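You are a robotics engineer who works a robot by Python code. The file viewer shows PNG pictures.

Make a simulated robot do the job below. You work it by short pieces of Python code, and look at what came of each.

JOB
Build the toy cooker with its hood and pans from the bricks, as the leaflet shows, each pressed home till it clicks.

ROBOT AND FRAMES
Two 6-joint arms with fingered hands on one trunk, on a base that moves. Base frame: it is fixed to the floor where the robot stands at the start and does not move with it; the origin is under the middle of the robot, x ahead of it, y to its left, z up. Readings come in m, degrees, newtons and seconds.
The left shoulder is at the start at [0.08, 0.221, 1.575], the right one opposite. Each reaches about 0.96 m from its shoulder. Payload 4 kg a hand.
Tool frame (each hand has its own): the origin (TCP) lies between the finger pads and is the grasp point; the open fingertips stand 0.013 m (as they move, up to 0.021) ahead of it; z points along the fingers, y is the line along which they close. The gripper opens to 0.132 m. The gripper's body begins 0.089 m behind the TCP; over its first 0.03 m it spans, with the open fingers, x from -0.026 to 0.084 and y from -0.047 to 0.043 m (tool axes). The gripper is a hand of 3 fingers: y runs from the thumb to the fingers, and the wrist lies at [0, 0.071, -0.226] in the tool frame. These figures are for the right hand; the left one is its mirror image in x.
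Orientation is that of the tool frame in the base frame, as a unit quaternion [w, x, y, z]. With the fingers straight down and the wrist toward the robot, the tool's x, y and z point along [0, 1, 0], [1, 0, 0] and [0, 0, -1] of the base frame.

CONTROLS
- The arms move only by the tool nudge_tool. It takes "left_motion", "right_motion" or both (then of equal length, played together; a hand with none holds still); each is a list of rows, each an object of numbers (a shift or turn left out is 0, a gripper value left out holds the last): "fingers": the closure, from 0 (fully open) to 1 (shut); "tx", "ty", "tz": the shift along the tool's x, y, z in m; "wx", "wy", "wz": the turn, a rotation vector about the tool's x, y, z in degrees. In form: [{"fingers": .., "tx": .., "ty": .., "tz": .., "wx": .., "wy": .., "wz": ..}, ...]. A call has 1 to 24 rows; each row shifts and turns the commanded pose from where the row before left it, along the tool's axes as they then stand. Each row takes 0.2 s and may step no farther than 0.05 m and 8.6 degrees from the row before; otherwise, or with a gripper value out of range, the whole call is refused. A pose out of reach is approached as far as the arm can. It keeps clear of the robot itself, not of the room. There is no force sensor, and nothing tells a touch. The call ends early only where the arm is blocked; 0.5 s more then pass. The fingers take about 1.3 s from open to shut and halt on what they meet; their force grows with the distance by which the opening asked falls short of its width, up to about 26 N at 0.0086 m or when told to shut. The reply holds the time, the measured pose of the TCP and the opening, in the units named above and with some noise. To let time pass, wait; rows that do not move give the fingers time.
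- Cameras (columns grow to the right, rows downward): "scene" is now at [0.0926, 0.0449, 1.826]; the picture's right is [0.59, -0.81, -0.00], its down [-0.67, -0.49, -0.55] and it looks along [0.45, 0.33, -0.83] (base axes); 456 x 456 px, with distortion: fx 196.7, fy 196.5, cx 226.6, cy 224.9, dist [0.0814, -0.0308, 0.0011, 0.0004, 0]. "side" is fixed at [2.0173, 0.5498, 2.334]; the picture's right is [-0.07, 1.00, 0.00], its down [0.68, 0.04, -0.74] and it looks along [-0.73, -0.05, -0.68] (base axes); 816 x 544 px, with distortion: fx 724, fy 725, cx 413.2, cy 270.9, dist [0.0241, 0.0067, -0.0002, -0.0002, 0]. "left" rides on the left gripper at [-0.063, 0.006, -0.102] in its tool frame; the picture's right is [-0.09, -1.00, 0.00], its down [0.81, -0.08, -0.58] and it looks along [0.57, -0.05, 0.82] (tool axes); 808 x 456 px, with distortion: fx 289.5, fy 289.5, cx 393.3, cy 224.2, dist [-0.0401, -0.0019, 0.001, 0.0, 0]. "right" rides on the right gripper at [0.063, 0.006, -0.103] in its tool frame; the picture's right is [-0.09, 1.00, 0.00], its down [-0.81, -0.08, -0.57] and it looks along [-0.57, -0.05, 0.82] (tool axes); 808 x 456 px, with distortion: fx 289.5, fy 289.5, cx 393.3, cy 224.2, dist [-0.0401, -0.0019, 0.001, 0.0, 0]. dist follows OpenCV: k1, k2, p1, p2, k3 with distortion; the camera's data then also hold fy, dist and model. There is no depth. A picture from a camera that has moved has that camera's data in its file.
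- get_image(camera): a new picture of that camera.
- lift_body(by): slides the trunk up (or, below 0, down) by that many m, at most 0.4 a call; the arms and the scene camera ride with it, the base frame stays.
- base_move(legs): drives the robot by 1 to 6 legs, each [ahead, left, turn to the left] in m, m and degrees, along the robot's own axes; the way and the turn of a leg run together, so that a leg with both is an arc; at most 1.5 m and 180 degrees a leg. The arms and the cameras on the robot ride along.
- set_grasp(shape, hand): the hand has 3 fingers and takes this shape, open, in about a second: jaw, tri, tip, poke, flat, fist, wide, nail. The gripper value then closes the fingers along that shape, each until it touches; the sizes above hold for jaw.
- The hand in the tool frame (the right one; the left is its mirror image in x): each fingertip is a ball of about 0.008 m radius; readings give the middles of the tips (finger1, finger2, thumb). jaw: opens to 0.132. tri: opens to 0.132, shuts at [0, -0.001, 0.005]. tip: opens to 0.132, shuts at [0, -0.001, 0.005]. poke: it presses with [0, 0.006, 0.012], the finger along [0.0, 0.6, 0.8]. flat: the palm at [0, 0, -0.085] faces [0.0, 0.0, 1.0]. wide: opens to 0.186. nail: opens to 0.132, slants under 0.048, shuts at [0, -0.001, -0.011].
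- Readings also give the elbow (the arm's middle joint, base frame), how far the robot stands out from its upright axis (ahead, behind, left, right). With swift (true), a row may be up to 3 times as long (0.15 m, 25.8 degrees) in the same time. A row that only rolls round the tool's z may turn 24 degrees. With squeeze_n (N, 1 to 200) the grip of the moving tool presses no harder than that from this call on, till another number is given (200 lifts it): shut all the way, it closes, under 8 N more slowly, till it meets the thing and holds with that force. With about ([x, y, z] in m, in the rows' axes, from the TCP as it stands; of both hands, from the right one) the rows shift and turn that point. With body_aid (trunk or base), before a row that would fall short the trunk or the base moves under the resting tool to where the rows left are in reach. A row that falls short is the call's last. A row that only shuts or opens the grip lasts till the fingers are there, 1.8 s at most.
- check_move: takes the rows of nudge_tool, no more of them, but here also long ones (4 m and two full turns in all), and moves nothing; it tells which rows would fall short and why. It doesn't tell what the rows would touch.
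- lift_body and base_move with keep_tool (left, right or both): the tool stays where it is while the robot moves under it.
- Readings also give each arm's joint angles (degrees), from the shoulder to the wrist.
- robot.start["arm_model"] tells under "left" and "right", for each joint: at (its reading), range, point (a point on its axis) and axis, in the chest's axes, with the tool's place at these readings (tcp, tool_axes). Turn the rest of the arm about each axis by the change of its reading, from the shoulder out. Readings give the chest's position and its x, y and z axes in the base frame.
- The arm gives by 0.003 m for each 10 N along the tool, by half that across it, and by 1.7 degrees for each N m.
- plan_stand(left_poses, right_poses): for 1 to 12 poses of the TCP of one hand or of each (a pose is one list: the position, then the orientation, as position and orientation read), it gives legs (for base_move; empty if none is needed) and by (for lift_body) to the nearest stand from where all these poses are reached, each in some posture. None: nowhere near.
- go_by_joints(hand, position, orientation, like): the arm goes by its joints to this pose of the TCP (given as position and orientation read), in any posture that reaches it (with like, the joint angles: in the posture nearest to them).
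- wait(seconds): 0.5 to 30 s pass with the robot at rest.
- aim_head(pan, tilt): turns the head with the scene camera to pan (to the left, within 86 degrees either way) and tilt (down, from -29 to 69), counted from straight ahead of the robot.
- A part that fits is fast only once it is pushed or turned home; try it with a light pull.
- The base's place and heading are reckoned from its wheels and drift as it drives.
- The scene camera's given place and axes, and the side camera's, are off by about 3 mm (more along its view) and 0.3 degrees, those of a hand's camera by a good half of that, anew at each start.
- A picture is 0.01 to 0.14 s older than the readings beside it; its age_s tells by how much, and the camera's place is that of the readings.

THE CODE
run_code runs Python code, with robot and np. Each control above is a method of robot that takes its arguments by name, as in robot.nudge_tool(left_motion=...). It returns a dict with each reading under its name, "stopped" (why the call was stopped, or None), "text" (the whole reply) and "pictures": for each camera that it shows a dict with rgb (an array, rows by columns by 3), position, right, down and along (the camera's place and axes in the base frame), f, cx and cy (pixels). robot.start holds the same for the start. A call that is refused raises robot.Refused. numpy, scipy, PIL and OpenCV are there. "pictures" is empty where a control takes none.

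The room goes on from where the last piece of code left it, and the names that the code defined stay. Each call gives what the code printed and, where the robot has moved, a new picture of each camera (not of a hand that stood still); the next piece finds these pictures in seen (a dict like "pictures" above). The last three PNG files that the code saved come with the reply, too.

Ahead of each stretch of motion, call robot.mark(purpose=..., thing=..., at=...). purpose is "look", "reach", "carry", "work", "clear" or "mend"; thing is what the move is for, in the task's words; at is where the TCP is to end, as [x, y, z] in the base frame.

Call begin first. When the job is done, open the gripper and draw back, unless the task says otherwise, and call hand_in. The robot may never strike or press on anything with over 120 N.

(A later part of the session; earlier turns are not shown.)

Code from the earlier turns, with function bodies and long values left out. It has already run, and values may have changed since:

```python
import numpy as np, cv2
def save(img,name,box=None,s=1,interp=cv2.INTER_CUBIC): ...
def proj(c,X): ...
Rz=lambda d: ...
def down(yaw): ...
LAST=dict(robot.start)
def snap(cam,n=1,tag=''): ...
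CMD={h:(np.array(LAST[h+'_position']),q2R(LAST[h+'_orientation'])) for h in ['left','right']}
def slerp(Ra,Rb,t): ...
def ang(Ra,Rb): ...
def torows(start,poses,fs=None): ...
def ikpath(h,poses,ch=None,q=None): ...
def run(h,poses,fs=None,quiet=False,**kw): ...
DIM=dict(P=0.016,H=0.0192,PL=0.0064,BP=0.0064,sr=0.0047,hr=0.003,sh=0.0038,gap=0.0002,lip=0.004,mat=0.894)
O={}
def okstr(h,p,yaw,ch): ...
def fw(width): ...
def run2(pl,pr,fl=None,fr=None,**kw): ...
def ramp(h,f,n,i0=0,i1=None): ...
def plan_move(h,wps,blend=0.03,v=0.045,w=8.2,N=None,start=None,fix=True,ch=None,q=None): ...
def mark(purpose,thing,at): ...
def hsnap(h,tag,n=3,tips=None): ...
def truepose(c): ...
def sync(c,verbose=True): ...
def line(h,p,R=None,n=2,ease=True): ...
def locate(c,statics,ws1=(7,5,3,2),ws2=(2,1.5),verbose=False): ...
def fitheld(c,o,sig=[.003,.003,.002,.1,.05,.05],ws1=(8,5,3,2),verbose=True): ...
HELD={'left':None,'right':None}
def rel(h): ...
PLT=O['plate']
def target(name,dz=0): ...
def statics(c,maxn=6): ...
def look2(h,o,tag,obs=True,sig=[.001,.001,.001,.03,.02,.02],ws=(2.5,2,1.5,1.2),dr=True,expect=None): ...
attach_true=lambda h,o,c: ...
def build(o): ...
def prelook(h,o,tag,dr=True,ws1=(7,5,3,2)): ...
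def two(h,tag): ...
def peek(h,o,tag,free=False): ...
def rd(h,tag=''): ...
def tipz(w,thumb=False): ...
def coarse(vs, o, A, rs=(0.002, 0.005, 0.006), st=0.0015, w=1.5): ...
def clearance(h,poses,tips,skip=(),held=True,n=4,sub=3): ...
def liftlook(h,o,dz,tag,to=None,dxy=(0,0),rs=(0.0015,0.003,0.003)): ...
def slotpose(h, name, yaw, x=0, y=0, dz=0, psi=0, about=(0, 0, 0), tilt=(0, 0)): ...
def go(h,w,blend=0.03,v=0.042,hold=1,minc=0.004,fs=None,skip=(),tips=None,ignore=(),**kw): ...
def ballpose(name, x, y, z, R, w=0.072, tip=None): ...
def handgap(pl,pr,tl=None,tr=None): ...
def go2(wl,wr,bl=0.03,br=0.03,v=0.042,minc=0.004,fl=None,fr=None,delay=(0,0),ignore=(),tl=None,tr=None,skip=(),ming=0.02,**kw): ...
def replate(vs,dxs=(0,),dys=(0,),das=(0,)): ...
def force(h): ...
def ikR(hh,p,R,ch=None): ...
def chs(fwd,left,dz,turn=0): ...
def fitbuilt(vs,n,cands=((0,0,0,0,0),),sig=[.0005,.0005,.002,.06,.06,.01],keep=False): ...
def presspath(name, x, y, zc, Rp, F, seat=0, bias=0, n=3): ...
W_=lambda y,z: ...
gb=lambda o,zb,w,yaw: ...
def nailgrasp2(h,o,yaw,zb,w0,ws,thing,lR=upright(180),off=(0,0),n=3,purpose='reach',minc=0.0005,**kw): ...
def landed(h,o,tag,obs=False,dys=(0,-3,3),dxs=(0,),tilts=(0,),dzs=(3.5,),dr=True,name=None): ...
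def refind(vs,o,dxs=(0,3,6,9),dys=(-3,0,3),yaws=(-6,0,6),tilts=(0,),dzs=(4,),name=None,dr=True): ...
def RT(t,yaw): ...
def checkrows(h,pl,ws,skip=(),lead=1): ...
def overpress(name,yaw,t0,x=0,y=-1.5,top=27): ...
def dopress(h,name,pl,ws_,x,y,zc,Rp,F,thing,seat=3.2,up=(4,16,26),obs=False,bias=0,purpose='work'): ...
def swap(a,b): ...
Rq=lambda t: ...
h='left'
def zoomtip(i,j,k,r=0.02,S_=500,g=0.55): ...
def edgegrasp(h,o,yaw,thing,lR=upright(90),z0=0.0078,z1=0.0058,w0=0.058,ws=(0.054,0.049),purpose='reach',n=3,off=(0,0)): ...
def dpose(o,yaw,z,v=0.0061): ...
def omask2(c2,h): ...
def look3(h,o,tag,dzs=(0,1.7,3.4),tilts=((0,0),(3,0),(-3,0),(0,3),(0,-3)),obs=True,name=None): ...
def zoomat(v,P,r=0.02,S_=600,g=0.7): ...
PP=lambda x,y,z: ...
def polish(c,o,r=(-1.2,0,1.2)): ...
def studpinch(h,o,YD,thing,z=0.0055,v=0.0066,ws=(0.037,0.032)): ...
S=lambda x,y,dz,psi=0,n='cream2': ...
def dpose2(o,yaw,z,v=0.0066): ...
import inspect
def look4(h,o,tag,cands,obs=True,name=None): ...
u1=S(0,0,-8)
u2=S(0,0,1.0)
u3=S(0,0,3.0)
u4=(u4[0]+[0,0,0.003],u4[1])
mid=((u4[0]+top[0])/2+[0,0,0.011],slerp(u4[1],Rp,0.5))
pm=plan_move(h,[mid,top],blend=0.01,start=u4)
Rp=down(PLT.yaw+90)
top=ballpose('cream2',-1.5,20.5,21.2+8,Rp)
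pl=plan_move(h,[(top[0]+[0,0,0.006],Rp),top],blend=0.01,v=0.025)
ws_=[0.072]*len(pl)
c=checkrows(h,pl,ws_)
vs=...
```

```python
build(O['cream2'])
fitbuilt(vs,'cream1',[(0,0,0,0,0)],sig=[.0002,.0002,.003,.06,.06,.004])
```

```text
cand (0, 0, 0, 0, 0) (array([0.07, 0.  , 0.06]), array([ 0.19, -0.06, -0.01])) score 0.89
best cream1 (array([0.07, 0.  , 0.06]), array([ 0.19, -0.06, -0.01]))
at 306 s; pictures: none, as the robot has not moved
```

```python
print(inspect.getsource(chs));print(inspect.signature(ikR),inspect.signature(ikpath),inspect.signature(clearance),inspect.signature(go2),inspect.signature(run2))
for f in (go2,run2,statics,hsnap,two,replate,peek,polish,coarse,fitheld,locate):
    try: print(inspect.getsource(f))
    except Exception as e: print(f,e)
ch=chs(0,0,0,0)
for hh,names in (('left',['pan3']),('right',['pan1','pan2'])):
    for n in names:
        x=O[n];print(hh,n,'pick',[okstr(hh,x.p+[0,0,0.0055],x.yaw+45+k*90,ch) for k in range(4)])
for hh in('left','right'):
    for n in('pan1','pan2','pan3'):
        print(hh,n,'slot',[okstr(hh,target(n)[0]+[0,0,0.02],PLT.yaw+45+k*90,ch) for k in range(4)])
print(LAST['left_joint_angles'] if 'left_joint_angles' in LAST else [k for k in LAST if 'joint' in k])
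```

```text
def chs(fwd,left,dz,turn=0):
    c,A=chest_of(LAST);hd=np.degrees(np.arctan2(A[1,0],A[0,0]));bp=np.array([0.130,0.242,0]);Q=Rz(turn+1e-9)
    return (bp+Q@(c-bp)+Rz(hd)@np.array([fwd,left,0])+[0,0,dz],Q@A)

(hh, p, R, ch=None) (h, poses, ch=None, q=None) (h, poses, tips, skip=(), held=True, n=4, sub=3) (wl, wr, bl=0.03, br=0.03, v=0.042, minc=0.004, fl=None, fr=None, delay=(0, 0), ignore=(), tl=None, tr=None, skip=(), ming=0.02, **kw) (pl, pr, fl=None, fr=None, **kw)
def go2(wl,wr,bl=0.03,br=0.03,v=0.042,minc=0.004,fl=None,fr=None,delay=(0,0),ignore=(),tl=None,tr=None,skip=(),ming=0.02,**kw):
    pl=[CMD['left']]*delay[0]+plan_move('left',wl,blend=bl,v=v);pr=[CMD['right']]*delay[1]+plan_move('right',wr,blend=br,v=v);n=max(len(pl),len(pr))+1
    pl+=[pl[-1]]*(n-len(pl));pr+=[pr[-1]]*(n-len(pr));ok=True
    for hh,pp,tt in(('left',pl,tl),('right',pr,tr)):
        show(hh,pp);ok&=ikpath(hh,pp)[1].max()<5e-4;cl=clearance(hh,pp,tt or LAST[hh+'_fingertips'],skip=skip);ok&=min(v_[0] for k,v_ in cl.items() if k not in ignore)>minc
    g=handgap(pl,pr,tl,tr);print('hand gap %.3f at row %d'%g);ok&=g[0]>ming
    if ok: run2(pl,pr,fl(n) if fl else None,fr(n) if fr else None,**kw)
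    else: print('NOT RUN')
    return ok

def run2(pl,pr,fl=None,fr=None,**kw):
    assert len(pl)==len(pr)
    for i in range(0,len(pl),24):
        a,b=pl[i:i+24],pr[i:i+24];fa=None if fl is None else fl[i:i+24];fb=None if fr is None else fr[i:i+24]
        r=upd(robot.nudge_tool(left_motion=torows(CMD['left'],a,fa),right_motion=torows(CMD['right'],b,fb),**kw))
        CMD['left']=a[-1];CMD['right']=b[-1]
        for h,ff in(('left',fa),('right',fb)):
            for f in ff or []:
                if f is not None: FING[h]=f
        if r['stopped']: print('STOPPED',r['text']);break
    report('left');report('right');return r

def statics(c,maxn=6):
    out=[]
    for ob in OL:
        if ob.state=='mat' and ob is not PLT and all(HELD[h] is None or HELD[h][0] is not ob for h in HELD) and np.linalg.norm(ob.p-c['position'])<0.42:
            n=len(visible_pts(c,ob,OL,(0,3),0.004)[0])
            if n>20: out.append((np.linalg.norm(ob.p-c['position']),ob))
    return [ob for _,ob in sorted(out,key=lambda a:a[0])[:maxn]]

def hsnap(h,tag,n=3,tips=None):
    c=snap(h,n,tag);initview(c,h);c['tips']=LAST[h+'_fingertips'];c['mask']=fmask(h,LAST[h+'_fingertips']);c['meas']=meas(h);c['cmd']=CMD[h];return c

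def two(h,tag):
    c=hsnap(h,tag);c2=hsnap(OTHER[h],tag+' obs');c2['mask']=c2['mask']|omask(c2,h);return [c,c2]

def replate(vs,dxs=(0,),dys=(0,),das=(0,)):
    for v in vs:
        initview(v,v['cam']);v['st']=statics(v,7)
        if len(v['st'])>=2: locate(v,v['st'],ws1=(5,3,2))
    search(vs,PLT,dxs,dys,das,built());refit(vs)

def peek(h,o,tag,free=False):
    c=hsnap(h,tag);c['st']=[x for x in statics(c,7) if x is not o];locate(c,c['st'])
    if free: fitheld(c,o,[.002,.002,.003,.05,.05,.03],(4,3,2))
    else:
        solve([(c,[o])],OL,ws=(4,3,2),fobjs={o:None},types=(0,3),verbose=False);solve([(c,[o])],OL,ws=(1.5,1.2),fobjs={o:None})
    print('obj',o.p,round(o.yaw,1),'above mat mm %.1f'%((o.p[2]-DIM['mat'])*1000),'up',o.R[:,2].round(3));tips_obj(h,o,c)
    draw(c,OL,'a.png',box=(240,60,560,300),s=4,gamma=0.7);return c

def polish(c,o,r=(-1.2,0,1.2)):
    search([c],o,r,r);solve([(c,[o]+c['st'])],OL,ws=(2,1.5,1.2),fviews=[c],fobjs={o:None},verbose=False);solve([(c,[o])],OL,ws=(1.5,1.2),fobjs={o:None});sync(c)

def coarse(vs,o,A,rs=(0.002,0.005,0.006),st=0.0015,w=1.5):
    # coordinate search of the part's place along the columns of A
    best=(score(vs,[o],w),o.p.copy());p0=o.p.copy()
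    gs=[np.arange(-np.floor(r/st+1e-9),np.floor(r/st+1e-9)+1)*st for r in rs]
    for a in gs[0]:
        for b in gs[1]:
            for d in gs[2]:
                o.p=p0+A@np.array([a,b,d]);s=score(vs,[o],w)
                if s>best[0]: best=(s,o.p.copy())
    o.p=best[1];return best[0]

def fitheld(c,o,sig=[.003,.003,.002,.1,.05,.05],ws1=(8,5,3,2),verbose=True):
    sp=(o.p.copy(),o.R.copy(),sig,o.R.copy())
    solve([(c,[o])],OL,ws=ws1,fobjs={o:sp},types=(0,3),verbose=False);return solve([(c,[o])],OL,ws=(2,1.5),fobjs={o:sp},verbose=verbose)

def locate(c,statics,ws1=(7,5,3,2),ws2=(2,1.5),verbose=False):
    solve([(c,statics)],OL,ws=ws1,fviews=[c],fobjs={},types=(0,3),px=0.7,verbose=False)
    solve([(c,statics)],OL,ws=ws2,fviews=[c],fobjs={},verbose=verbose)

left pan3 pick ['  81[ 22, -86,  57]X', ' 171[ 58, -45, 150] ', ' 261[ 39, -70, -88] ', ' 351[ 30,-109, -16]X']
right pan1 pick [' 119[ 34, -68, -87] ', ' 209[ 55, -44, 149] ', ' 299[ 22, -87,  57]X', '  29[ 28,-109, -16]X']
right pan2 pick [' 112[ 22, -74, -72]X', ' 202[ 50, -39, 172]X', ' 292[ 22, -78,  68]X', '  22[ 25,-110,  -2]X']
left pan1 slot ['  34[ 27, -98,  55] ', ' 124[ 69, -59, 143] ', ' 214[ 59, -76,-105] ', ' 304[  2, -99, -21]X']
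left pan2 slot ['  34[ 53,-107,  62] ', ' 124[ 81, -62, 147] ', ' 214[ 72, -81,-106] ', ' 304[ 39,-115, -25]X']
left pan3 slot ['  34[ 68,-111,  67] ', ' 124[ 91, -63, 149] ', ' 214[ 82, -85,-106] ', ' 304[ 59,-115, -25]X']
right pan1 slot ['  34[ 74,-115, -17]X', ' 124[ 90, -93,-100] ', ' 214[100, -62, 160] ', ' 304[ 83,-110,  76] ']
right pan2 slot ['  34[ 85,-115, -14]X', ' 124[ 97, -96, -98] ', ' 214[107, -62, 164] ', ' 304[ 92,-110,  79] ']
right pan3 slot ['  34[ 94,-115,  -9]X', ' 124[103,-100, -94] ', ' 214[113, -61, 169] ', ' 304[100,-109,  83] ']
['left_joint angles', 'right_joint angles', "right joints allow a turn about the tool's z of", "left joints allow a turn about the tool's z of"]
at 306 s; pictures: none, as the robot has not moved
```

```python
h='left';o=O['pan3'];WP=0.020;VP=-0.0042
YD=o.yaw+135
hv=dpose(o,YD,0.034,VP);p0,R0=CMD[h]
w=[(p0+[0,0.03,0.03],slerp(R0,hv[1],0.08)),(hv[0]+[-0.015,-0.03,0.035],slerp(R0,hv[1],0.95)),hv]
mark('reach','black round plate',hv[0])
ok=go(h,w,fs=lambda n:ramp(h,fw(WP),n,2,n-3))
if ok: c=prelook(h,o,'pan3 hover')
```

```text
left 14 rows; max err 0.0000 q4 min 64 q6 min -87.6 q7 [114. 153.] bad rows [] z min 0.925
clear mm: pan3 19.6 f0.0.00@12.0 | mat 20.0 f0.0.00@12.0 | leaf 33.4 T0.0.00@12.0 | wh2 41.8 T0.0.00@9.0
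left t=309.8 pos [0.7412 0.5668 0.9245] err mm [-1.8 -0.  -0.8] rot err [-0.09 -0.07  0.06] grip 0.0199 q [-0.2, 22.1, 0.0, 65.9, 16.5, -50.6, 153.9] chest z 1.5352 stopped None
pan3 hover/pan3:111/125 0.44 |
pan3 [0.7386 0.5674 0.8913] yaw 37.09 moved mm [-0.3 -0.  -0. ] deg 0.4 dl [ 0.1 -0.6 -0.1  1.3 -0.  -0.5]
true-cmd mm [-1.13  0.11 -1.25] deg [-0.04 -0.06  0.2 ] | true-meas [ 0.68  0.15 -0.48]
at 310 s; pictures: scene, left, side, a.png
```

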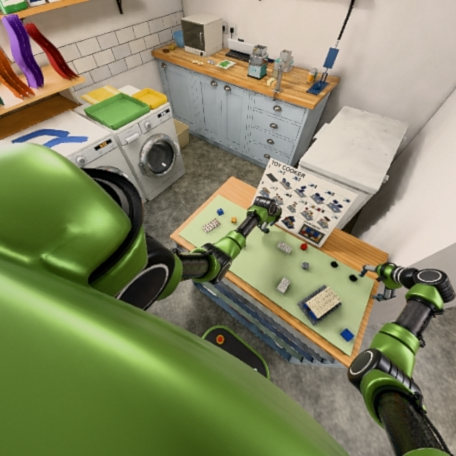

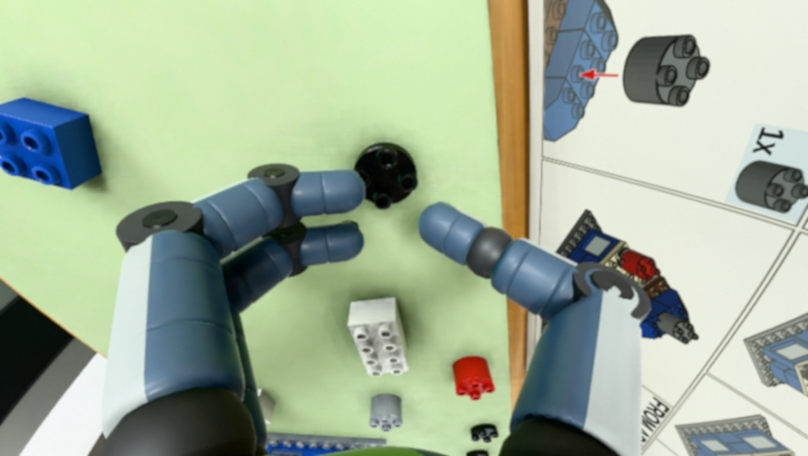

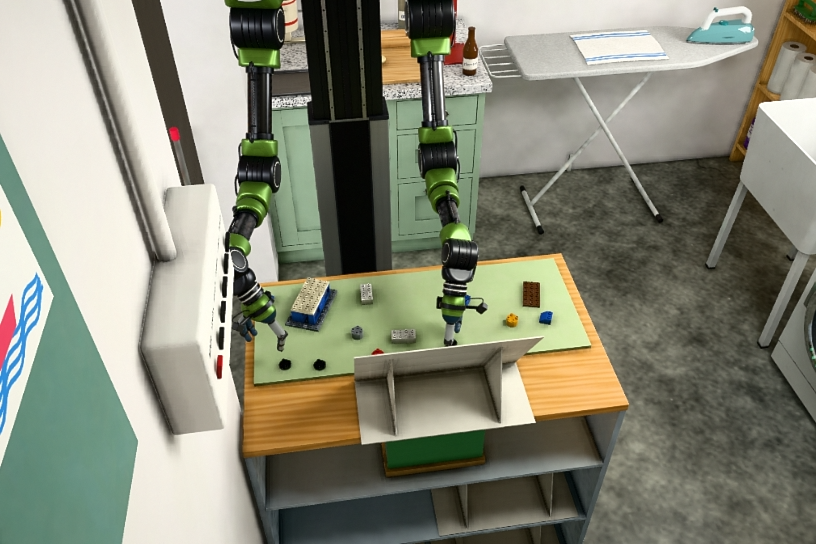

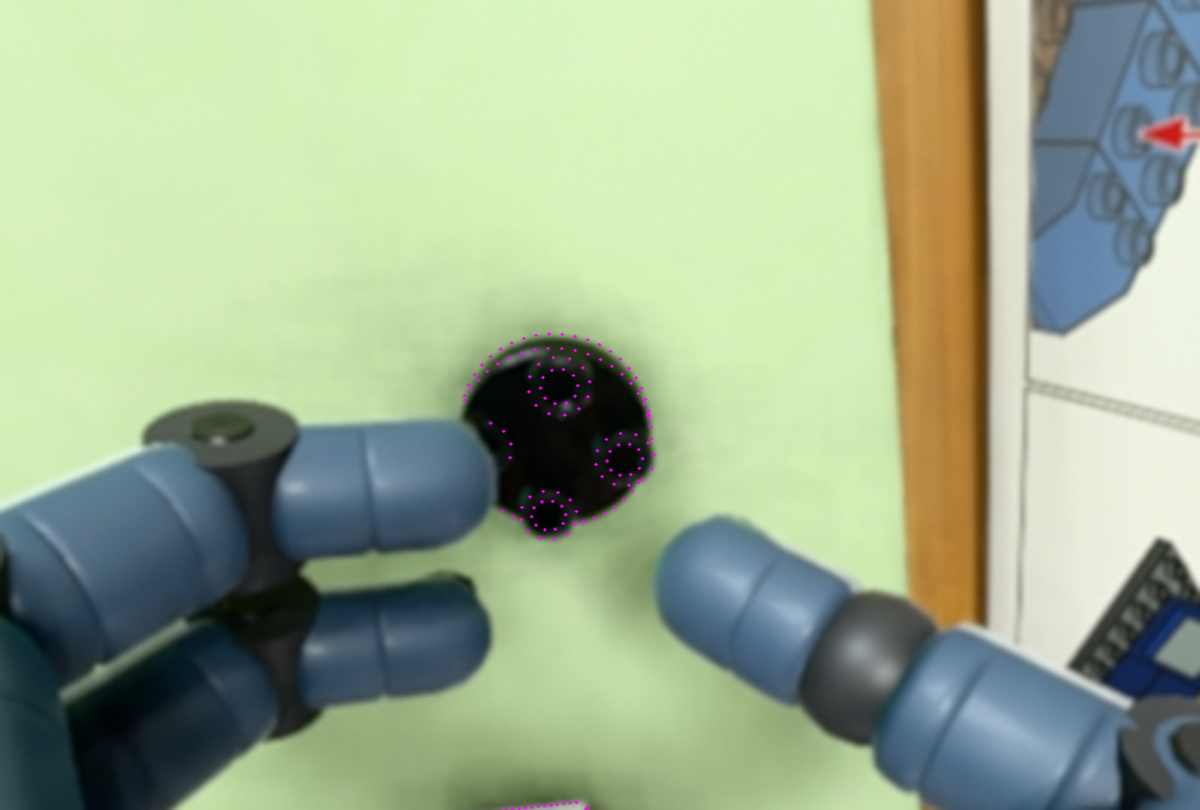

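```python
YD=o.yaw+135
studpinch(h,o,YD,'black round plate',z=0.0058,v=VP,ws=(0.014,0.0065))
c=peek(h,o,'pan3 pinched')
```

```text
Traceback (most recent call last):
  File "code232", line 2, in <module>
    studpinch(h,o,YD,'black round plate',z=0.0058,v=VP,ws=(0.014,0.0065))
    ~~~~~~~~~^^^^^^^^^^^^^^^^^^^^^^^^^^^^^^^^^^^^^^^^^^^^^^^^^^^^^^^^^^^^
  File "code212", line 5, in studpinch
    g=dpose(o,YD,z,v);pl=line(h,*g,3)+[g]*(1+len(ws));assert ikpath(h,pl)[1].max()<5e-4
                                                             ^^^^^^^^^^^^^^^^^^^^^^^^^^
AssertionError
at 310 s; pictures: none, as the robot has not moved
```

```python
g=dpose(o,YD,0.0058,VP);pl=line(h,*g,3);Q,E=ikpath(h,pl);print(np.round(Q,1),E)
r=robot.check_move(left_motion=torows(CMD[h],pl,None));print(r['text'][:700])
print(LAST["left joints allow a turn about the tool's z of"],[ (j['range']) for j in robot.start['arm_model']['left']['joints']] if 'joints' in robot.start['arm_model']['left'] else robot.start['arm_model']['left'].keys())
```

```text
[[ -4.8  25.7   0.   59.6 -17.5 -48.6 172. ]
 [ -9.   51.3   0.   16.1 -42.7 -48.7 172. ]
 [ -9.2  50.    0.   20.4 -43.5 -58.2 172. ]] [0.198  0.4624 0.5008]
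left hand would fall short: row 1, 2, 3 (row 1: joint 6 at its end (1 is at the shoulder); short by 0.007 m and 23.0 degrees; another posture of the arm reaches the last pose; with body_aid the robot looks for a place from which the rows are in reach)
left fingertips at the last pose, as now bent (base frame): [[0.722, 0.559, 0.909], [0.745, 0.551, 0.909], [0.745, 0.59, 0.91]]
[80.0, -10.0] dict_keys(['at', 'range', 'point', 'axis', 'slides', 'tcp', 'tool_axes'])
at 310 s; pictures: scene, side
```

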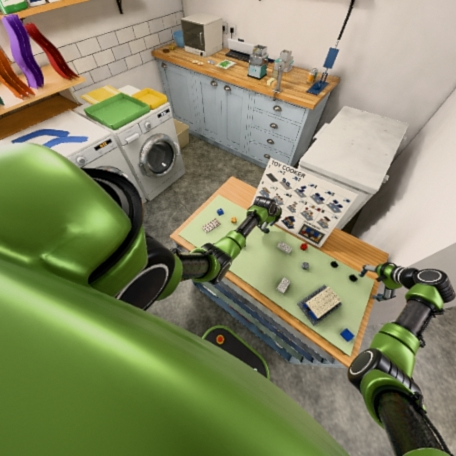

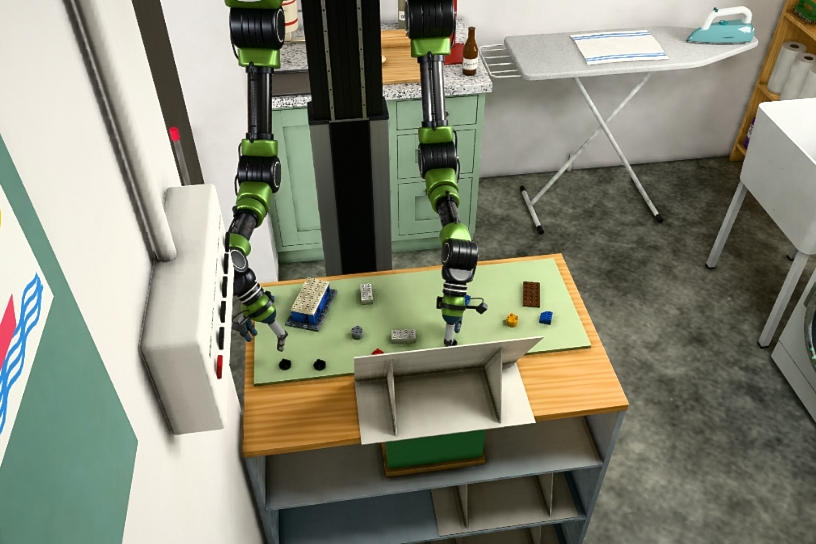

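```python
print(o.name,o.yaw,YD,g[1].round(2),CMD[h][1].round(2));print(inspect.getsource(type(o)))
```

```text
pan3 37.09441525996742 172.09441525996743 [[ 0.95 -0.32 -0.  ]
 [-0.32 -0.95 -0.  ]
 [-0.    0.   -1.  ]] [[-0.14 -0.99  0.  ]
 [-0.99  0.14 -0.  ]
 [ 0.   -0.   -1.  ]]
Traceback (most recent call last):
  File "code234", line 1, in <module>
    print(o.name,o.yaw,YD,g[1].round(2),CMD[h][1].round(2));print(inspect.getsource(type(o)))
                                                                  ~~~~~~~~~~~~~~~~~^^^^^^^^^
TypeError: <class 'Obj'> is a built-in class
at 310 s; pictures: none, as the robot has not moved
```

```python
import types
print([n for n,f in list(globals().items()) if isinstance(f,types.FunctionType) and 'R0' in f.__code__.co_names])
R0=np.array([[0.,1,0],[1,0,0],[0,0,-1]])
print(down(172.1).round(2))
# which short global names do my helpers read?
import dis
used=set()
def names(co):
    for i in dis.get_instructions(co):
        if i.opname=='LOAD_GLOBAL': used.add(i.argval)
    for k in co.co_consts:
        if isinstance(k,types.CodeType): names(k)
for n,f in list(globals().items()):
    if isinstance(f,types.FunctionType) and f.__code__.co_filename.startswith('code'): names(f.__code__)
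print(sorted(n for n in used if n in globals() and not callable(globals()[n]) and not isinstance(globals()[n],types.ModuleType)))
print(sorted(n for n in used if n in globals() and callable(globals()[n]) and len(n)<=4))
```

```text
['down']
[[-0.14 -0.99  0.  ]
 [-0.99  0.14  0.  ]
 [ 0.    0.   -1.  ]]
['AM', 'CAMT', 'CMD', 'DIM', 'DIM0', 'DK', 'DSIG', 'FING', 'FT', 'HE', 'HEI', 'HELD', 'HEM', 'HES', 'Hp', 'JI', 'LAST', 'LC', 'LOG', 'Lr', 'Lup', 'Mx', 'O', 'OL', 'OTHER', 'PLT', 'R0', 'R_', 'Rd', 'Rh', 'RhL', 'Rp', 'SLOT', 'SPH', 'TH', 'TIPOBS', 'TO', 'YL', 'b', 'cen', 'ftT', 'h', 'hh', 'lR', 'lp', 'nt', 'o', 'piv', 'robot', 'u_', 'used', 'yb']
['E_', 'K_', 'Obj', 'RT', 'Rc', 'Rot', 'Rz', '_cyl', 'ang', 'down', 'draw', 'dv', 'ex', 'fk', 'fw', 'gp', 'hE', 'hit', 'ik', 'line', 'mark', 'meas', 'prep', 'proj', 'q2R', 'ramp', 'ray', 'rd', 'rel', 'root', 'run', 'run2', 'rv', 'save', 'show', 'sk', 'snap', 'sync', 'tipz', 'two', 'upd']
at 310 s; pictures: none, as the robot has not moved
```

```python
def down(yaw,_R=np.array([[0.,1,0],[1,0,0],[0,0,-1]])): return Rz(yaw+1e-12)@_R
assert ang(down(YD),CMD[h][1])<2
studpinch(h,o,YD,'black round plate',z=0.0058,v=VP,ws=(0.014,0.0065))
c=peek(h,o,'pan3 pinched')
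```

```text
closed t 312.20 w 12.9 err(tool) [-1.   0.6 -1.2] z above mat 7.0 [[-12.1, 15.3, -10.9], [11.4, 14.3, -10.6], [0.3, -13.9, -12.9]]
pan3 pinched/pan3:43/85 0.59 |
obj [0.7386 0.5679 0.8913] 37.5 above mat mm -0.0 up [-0. -0.  1.]
tips in brick frame [array([ 0.3, 17. , 17. ]), array([-15.7,  -0.3,  16.7]), array([ 12.1, -12.4,  18.9])] tool-cmd [-0.8  0.7  0.2]
at 312 s; pictures: scene, left, side, a.png
```

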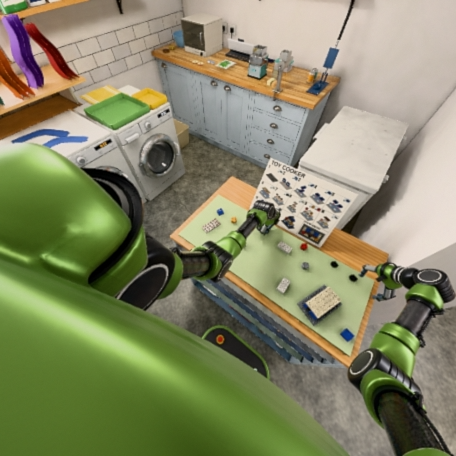

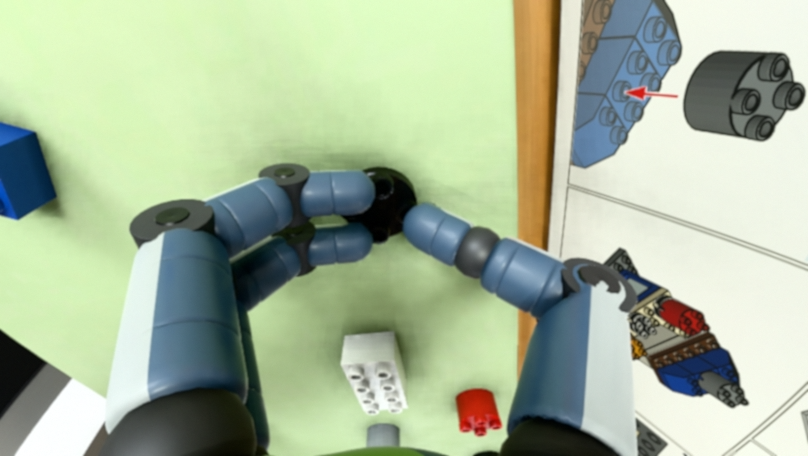

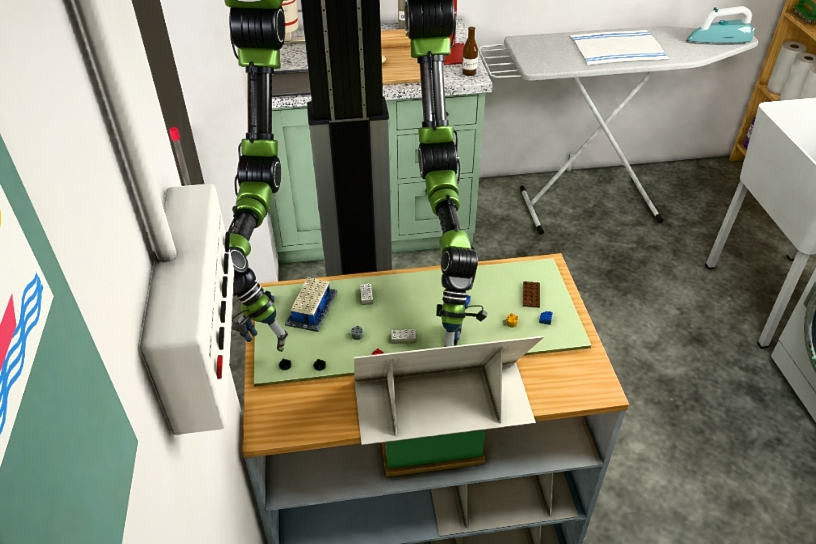

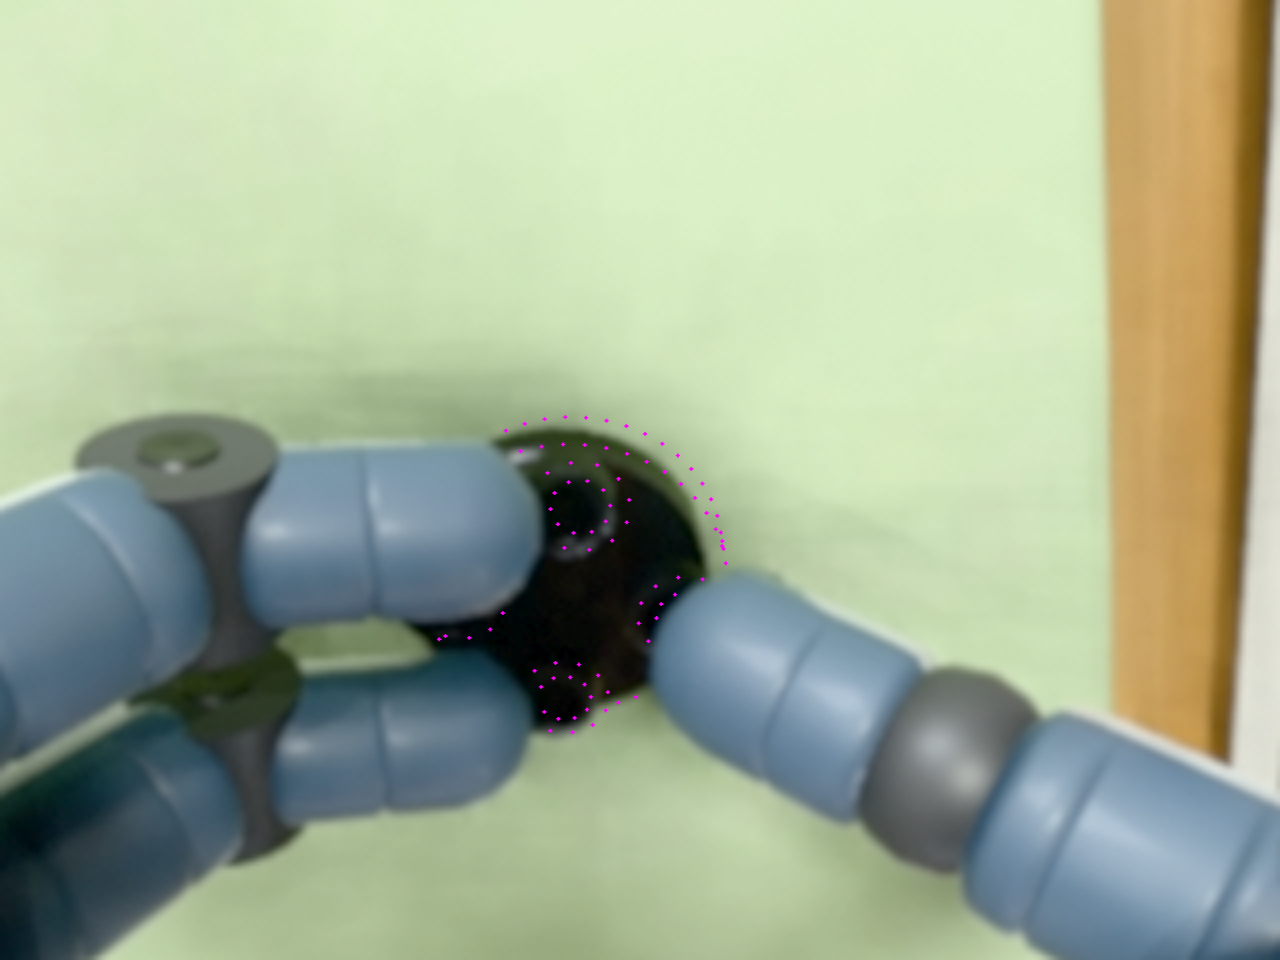

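```python
o.p=o.p+CMD[h][1][:,1]*0.0015
c=liftlook(h,o,0.03,'pan3 lifted',to=('black round plate',target('pan3')[0]+[0,0,0.006]),dxy=(-0.004,-0.006))
```

```text
lifted t 313.30 w 12.6 err(tool) [ 0.3  1.6 -1.6] z above mat 37.4 [[-11.8, 13.8, -11.1], [11.4, 14.3, -10.6], [0.3, -13.9, -12.9]]
pan3 lifted/pan3:50/72 0.21 |
pan3 in tool mm [2.18 4.7  7.94] z-axis tilt [-1.07 -1.93] yaw -135.49
score 0.62 above mat 28.5
tips in brick frame [array([ 2.9, 16.5, 19. ]), array([-14. ,   0.6,  18. ]), array([ 13.6, -11.7,  21.5])] tool-cmd [0. 0. 0.]
at 313 s; pictures: scene, left, side, a.png
```

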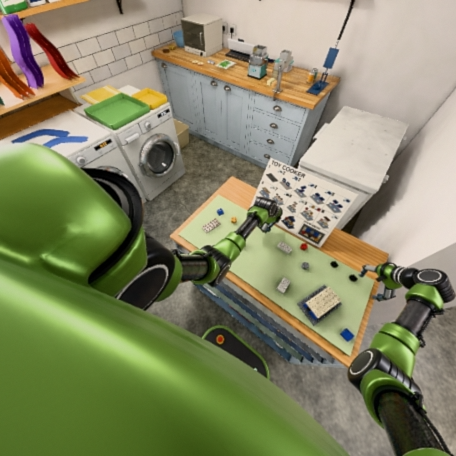

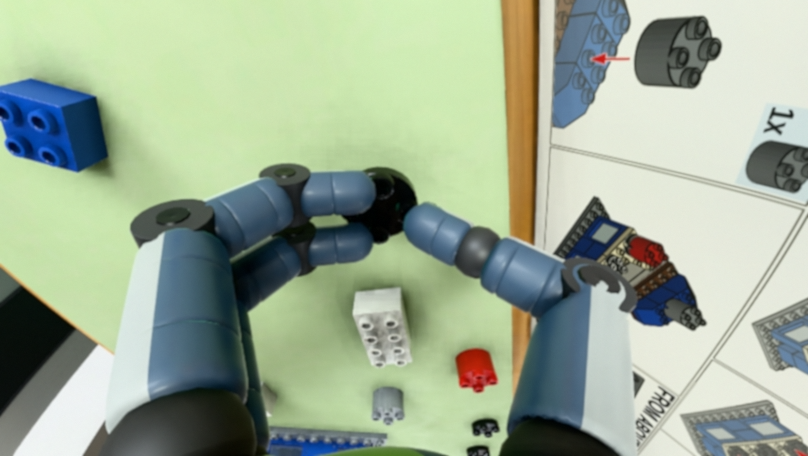

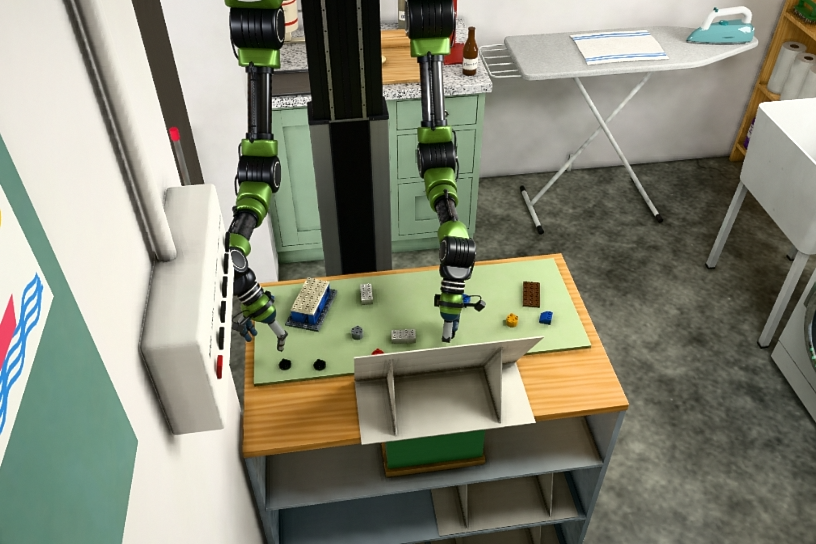

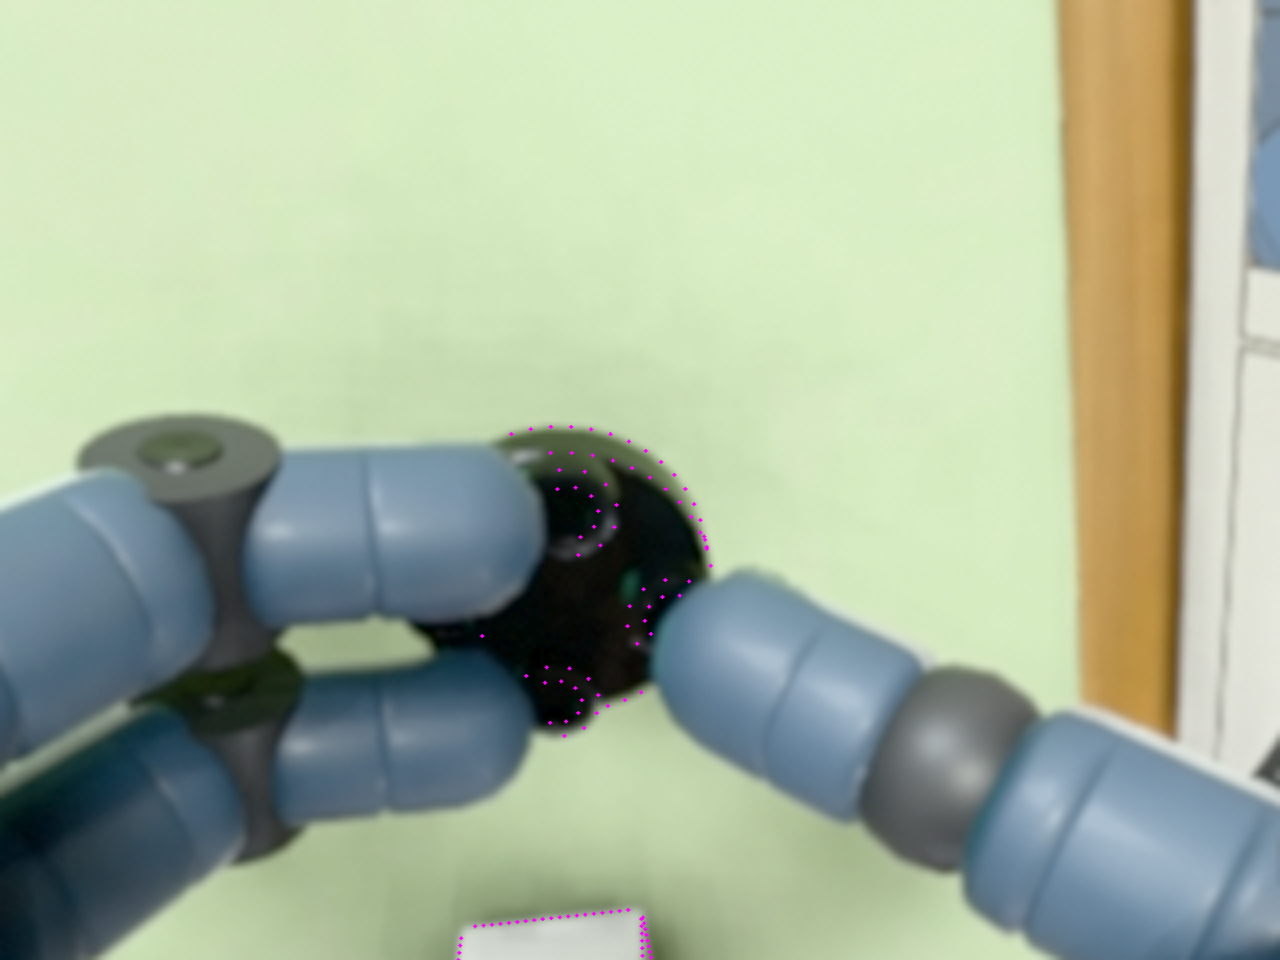

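```python
def pinfit(c,o,z,y=0.0047,x=0.0):
    p_,R_t=truepose(c);o.R=min((R_t@down(0).T@Rz(45+s) for s in (0,90,180,270)),key=lambda Q:ang(Q,o.R));o.p=p_+R_t@np.array([x,y,z])
    fitheld(c,o,[.002,.002,.0003,.01,.01,.03],(3,2));attach_true(c['cam'],o,c);rel(c['cam'])
pinfit(c,o,0.006,x=0.001)
YL=PLT.yaw+135
S=lambda x,y,dz,psi=0:slotpose(h,o.name,YL,x,y,dz,psi)
hv=S(0,0,10);pa,Ra=CMD[h]
w=[(pa+[-0.02,-0.04,0.045],slerp(Ra,hv[1],0.15)),(hv[0]+[0.012,0.04,0.022],slerp(Ra,hv[1],0.95)),hv]
pl=plan_move(h,w);print(handgap(pl,[CMD['right']]*len(pl)))
mark('carry','black round plate',S(0,0,0)[0])
ok=go(h,w,minc=0.003)
if ok: vs=look2(h,o,'pan3 hover slot',sig=[.001,.001,.001,.02,.02,.03])
```

```text
pan3 lifted/pan3:48/69 0.42 |
pan3 in tool mm [0.85 4.8  6.02] z-axis tilt [ 0.03 -0.08] yaw -134.91
(np.float64(0.14710978906967198), 9)
left 12 rows; max err 0.0000 q4 min 72 q6 min -67.2 q7 [155. 150.] bad rows [] z min 0.945
clear mm: cream2 5.8 held@10.0 | win1 12.2 held@10.0 | b4 12.2 held@10.0 | L2 20.2 held@10.3
left t=316.0 pos [0.5895 0.1991 0.9584] err mm [ 0.3  0.2 -0.1] rot err [ 0.01 -0.12 -0.29] grip 0.0126 q [-41.1, 8.9, 0.0, 89.7, 18.8, -62.9, 150.1] chest z 1.5348 stopped None
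pan3 hover slot/pan3:36/69 0.39 | pan3 hover slot/plate:255/268 0.62 | pan3 hover slot obs/pan3:63/64 0.25 | pan3 hover slot obs/plate:655/671 0.27 |
ERR (array([-0.1 , -2.04,  8.86]), array([ 0.31,  0.08, -0.46])) sd [0.23 0.26 0.29] | plate [0.6301 0.178  0.8913] -10.61 | tool-cmd (plate axes) [-0.08 -1.53 -1.23] in tool [1.   4.53 5.94]
at 316 s; pictures: scene, left, side, a.png
```

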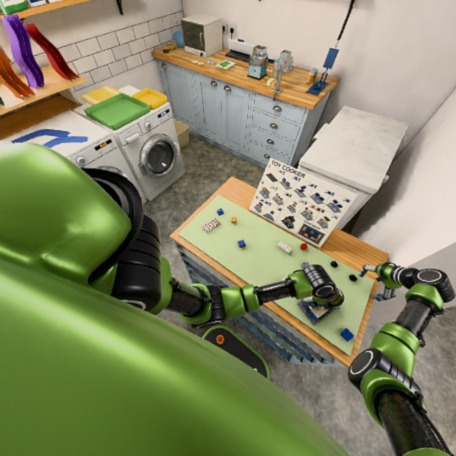

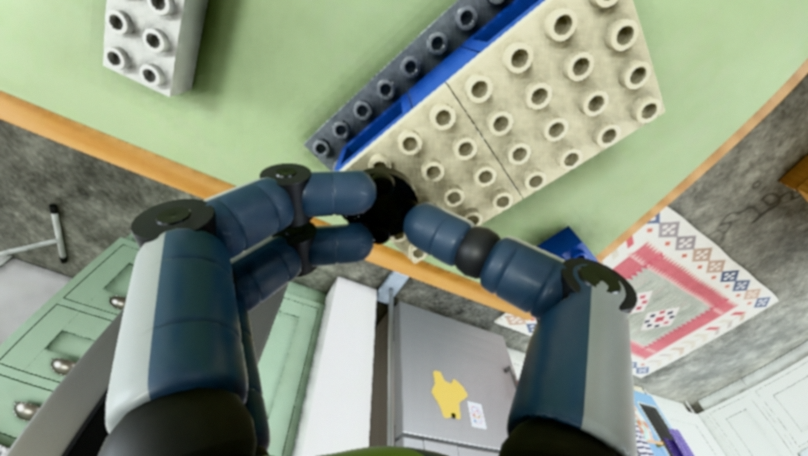

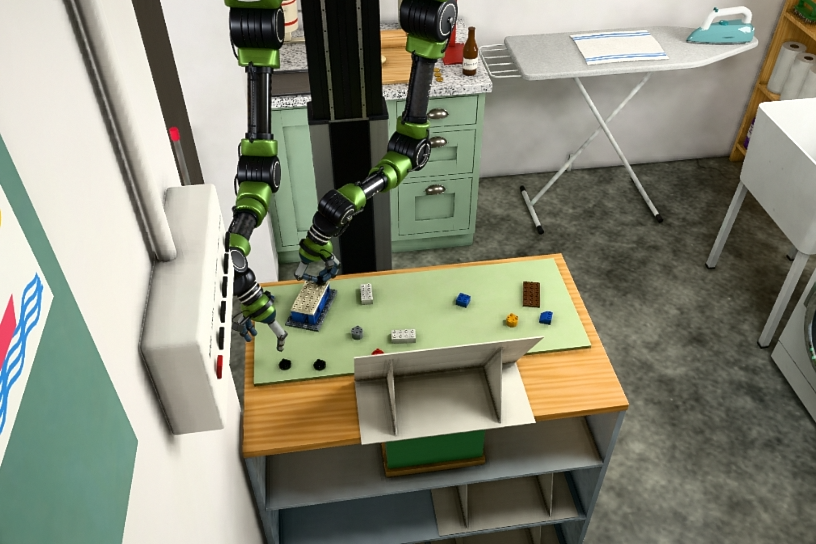

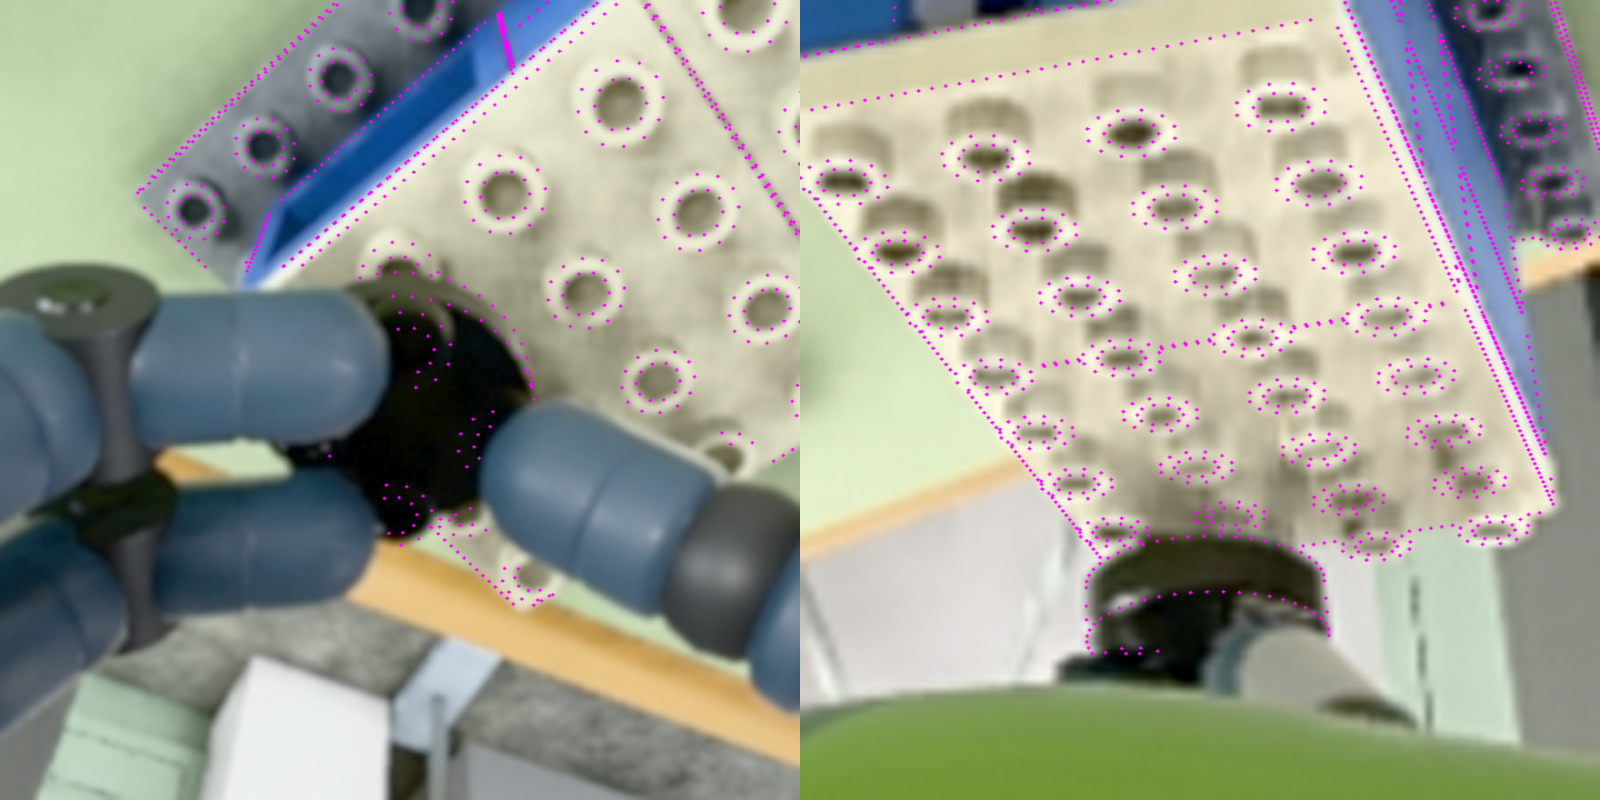

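```python
def zdraw(v,o,r=0.022,g=0.45,S_=800,pts=True):
    P=o.p+o.R[:,2]*o.h();u=proj(v,P)[0];hw=int(r*289/np.linalg.norm(P-v['position']))+1;x0,y0=int(u[0])-hw,int(u[1])-hw;pad=np.pad(v['rgb'],((200,200),(200,200),(0,0)))
    im=cv2.resize((255*(pad[y0+200:y0+200+2*hw,x0+200:x0+200+2*hw]/255.)**g).astype(np.uint8),(S_,S_),interpolation=cv2.INTER_CUBIC);k=S_/(2*hw)
    if pts:
        t=np.linspace(0,2*np.pi,28,endpoint=False);C=lambda cx,cy,r_,z:np.c_[cx+r_*np.cos(t),cy+r_*np.sin(t),z+0*t]
        L=[C(sx*.008,sy*.008,DIM['sr'],o.h()+DIM['sh']) for sx in(1,-1) for sy in(1,-1)]
        t=np.linspace(0,2*np.pi,70,endpoint=False);L+=[C(0,0,0.01588,0),C(0,0,0.01588,o.h())]
        for uu in proj(v,np.concatenate(L)@o.R.T+o.p): cv2.circle(im,(int(round((uu[0]-x0+0.5)*k-0.5)),int(round((uu[1]-y0+0.5)*k-0.5))),1,(255,0,255),-1)
    return im
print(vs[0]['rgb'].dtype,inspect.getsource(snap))
save(np.concatenate([np.concatenate([zdraw(v,o,pts=q,S_=700) for v in vs],1) for q in (False,True)],0),'a.png')
```

```text
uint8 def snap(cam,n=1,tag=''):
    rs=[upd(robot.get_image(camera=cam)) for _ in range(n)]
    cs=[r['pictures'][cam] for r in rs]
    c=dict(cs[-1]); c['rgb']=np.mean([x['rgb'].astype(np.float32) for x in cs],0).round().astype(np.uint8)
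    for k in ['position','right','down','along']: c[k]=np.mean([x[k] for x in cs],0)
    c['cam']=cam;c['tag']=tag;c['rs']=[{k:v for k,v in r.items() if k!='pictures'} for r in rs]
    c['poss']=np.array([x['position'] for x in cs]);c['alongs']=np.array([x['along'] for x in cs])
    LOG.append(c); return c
at 316 s; pictures: a.png
```

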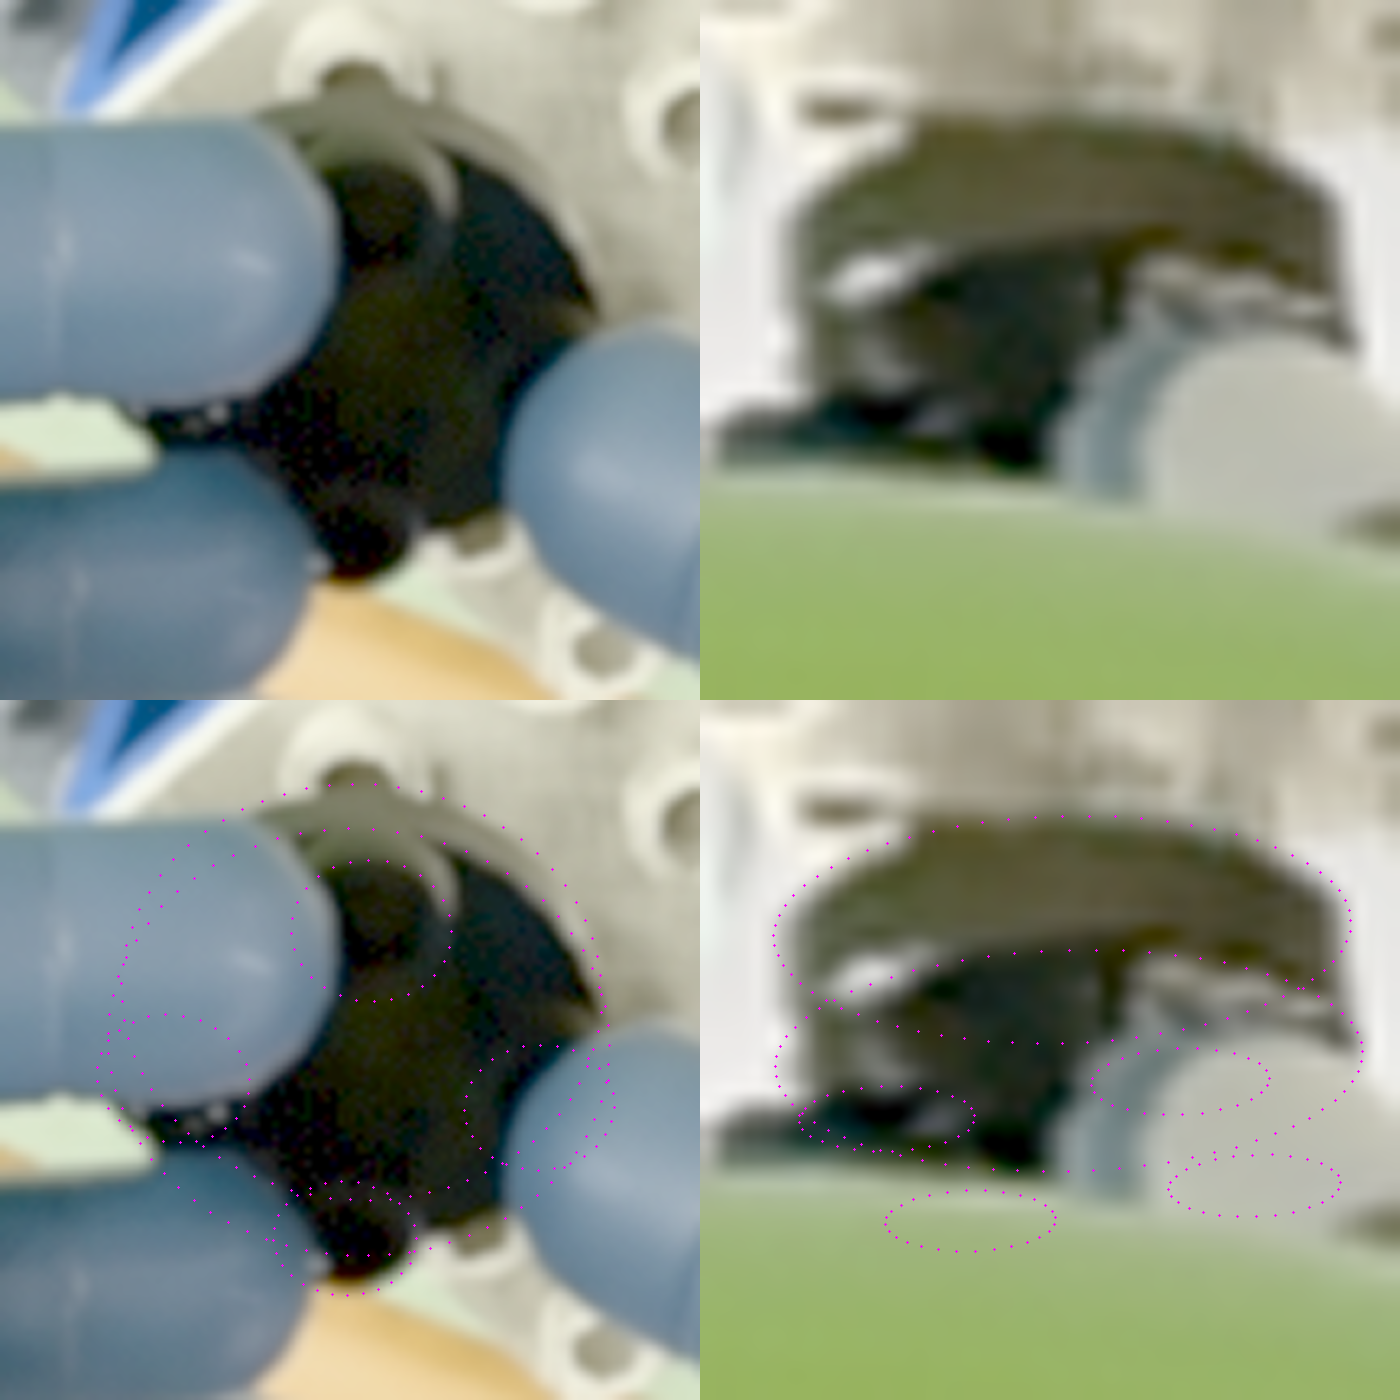

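```python
attach_true(h,o,vs[0]);sync(vs[0])
pl=[S(0,0,7),S(0,0,5.6),S(0,0,5.6)];run(h,pl,quiet=True);rd(h)
vs=look2(h,o,'pan3 low',sig=[.001,.001,.001,.02,.02,.02])
```

```text
true-cmd mm [-0.36 -1.49 -1.23] deg [ 0.18 -0.01 -0.14] | true-meas [-0.7  -1.74 -1.13]
 t 316.70 w 12.6 err(tool) [-1.1  0.8 -0.6] z above mat 63.3 [[-11.8, 13.8, -11.1], [11.4, 14.3, -10.6], [0.3, -13.9, -12.9]]
pan3 low/pan3:37/69 0.40 | pan3 low/plate:263/275 0.51 | pan3 low obs/pan3:61/63 0.41 | pan3 low obs/plate:658/671 0.27 |
ERR (array([-0.61,  1.06,  5.86]), array([-0.18,  0.3 ,  0.02])) sd [0.23 0.26 0.31] | plate [0.6301 0.1781 0.8913] -10.64 | tool-cmd (plate axes) [-0.72  1.18  0.31] in tool [0.95 4.52 5.98]
at 317 s; pictures: scene, left, side, a.png
```

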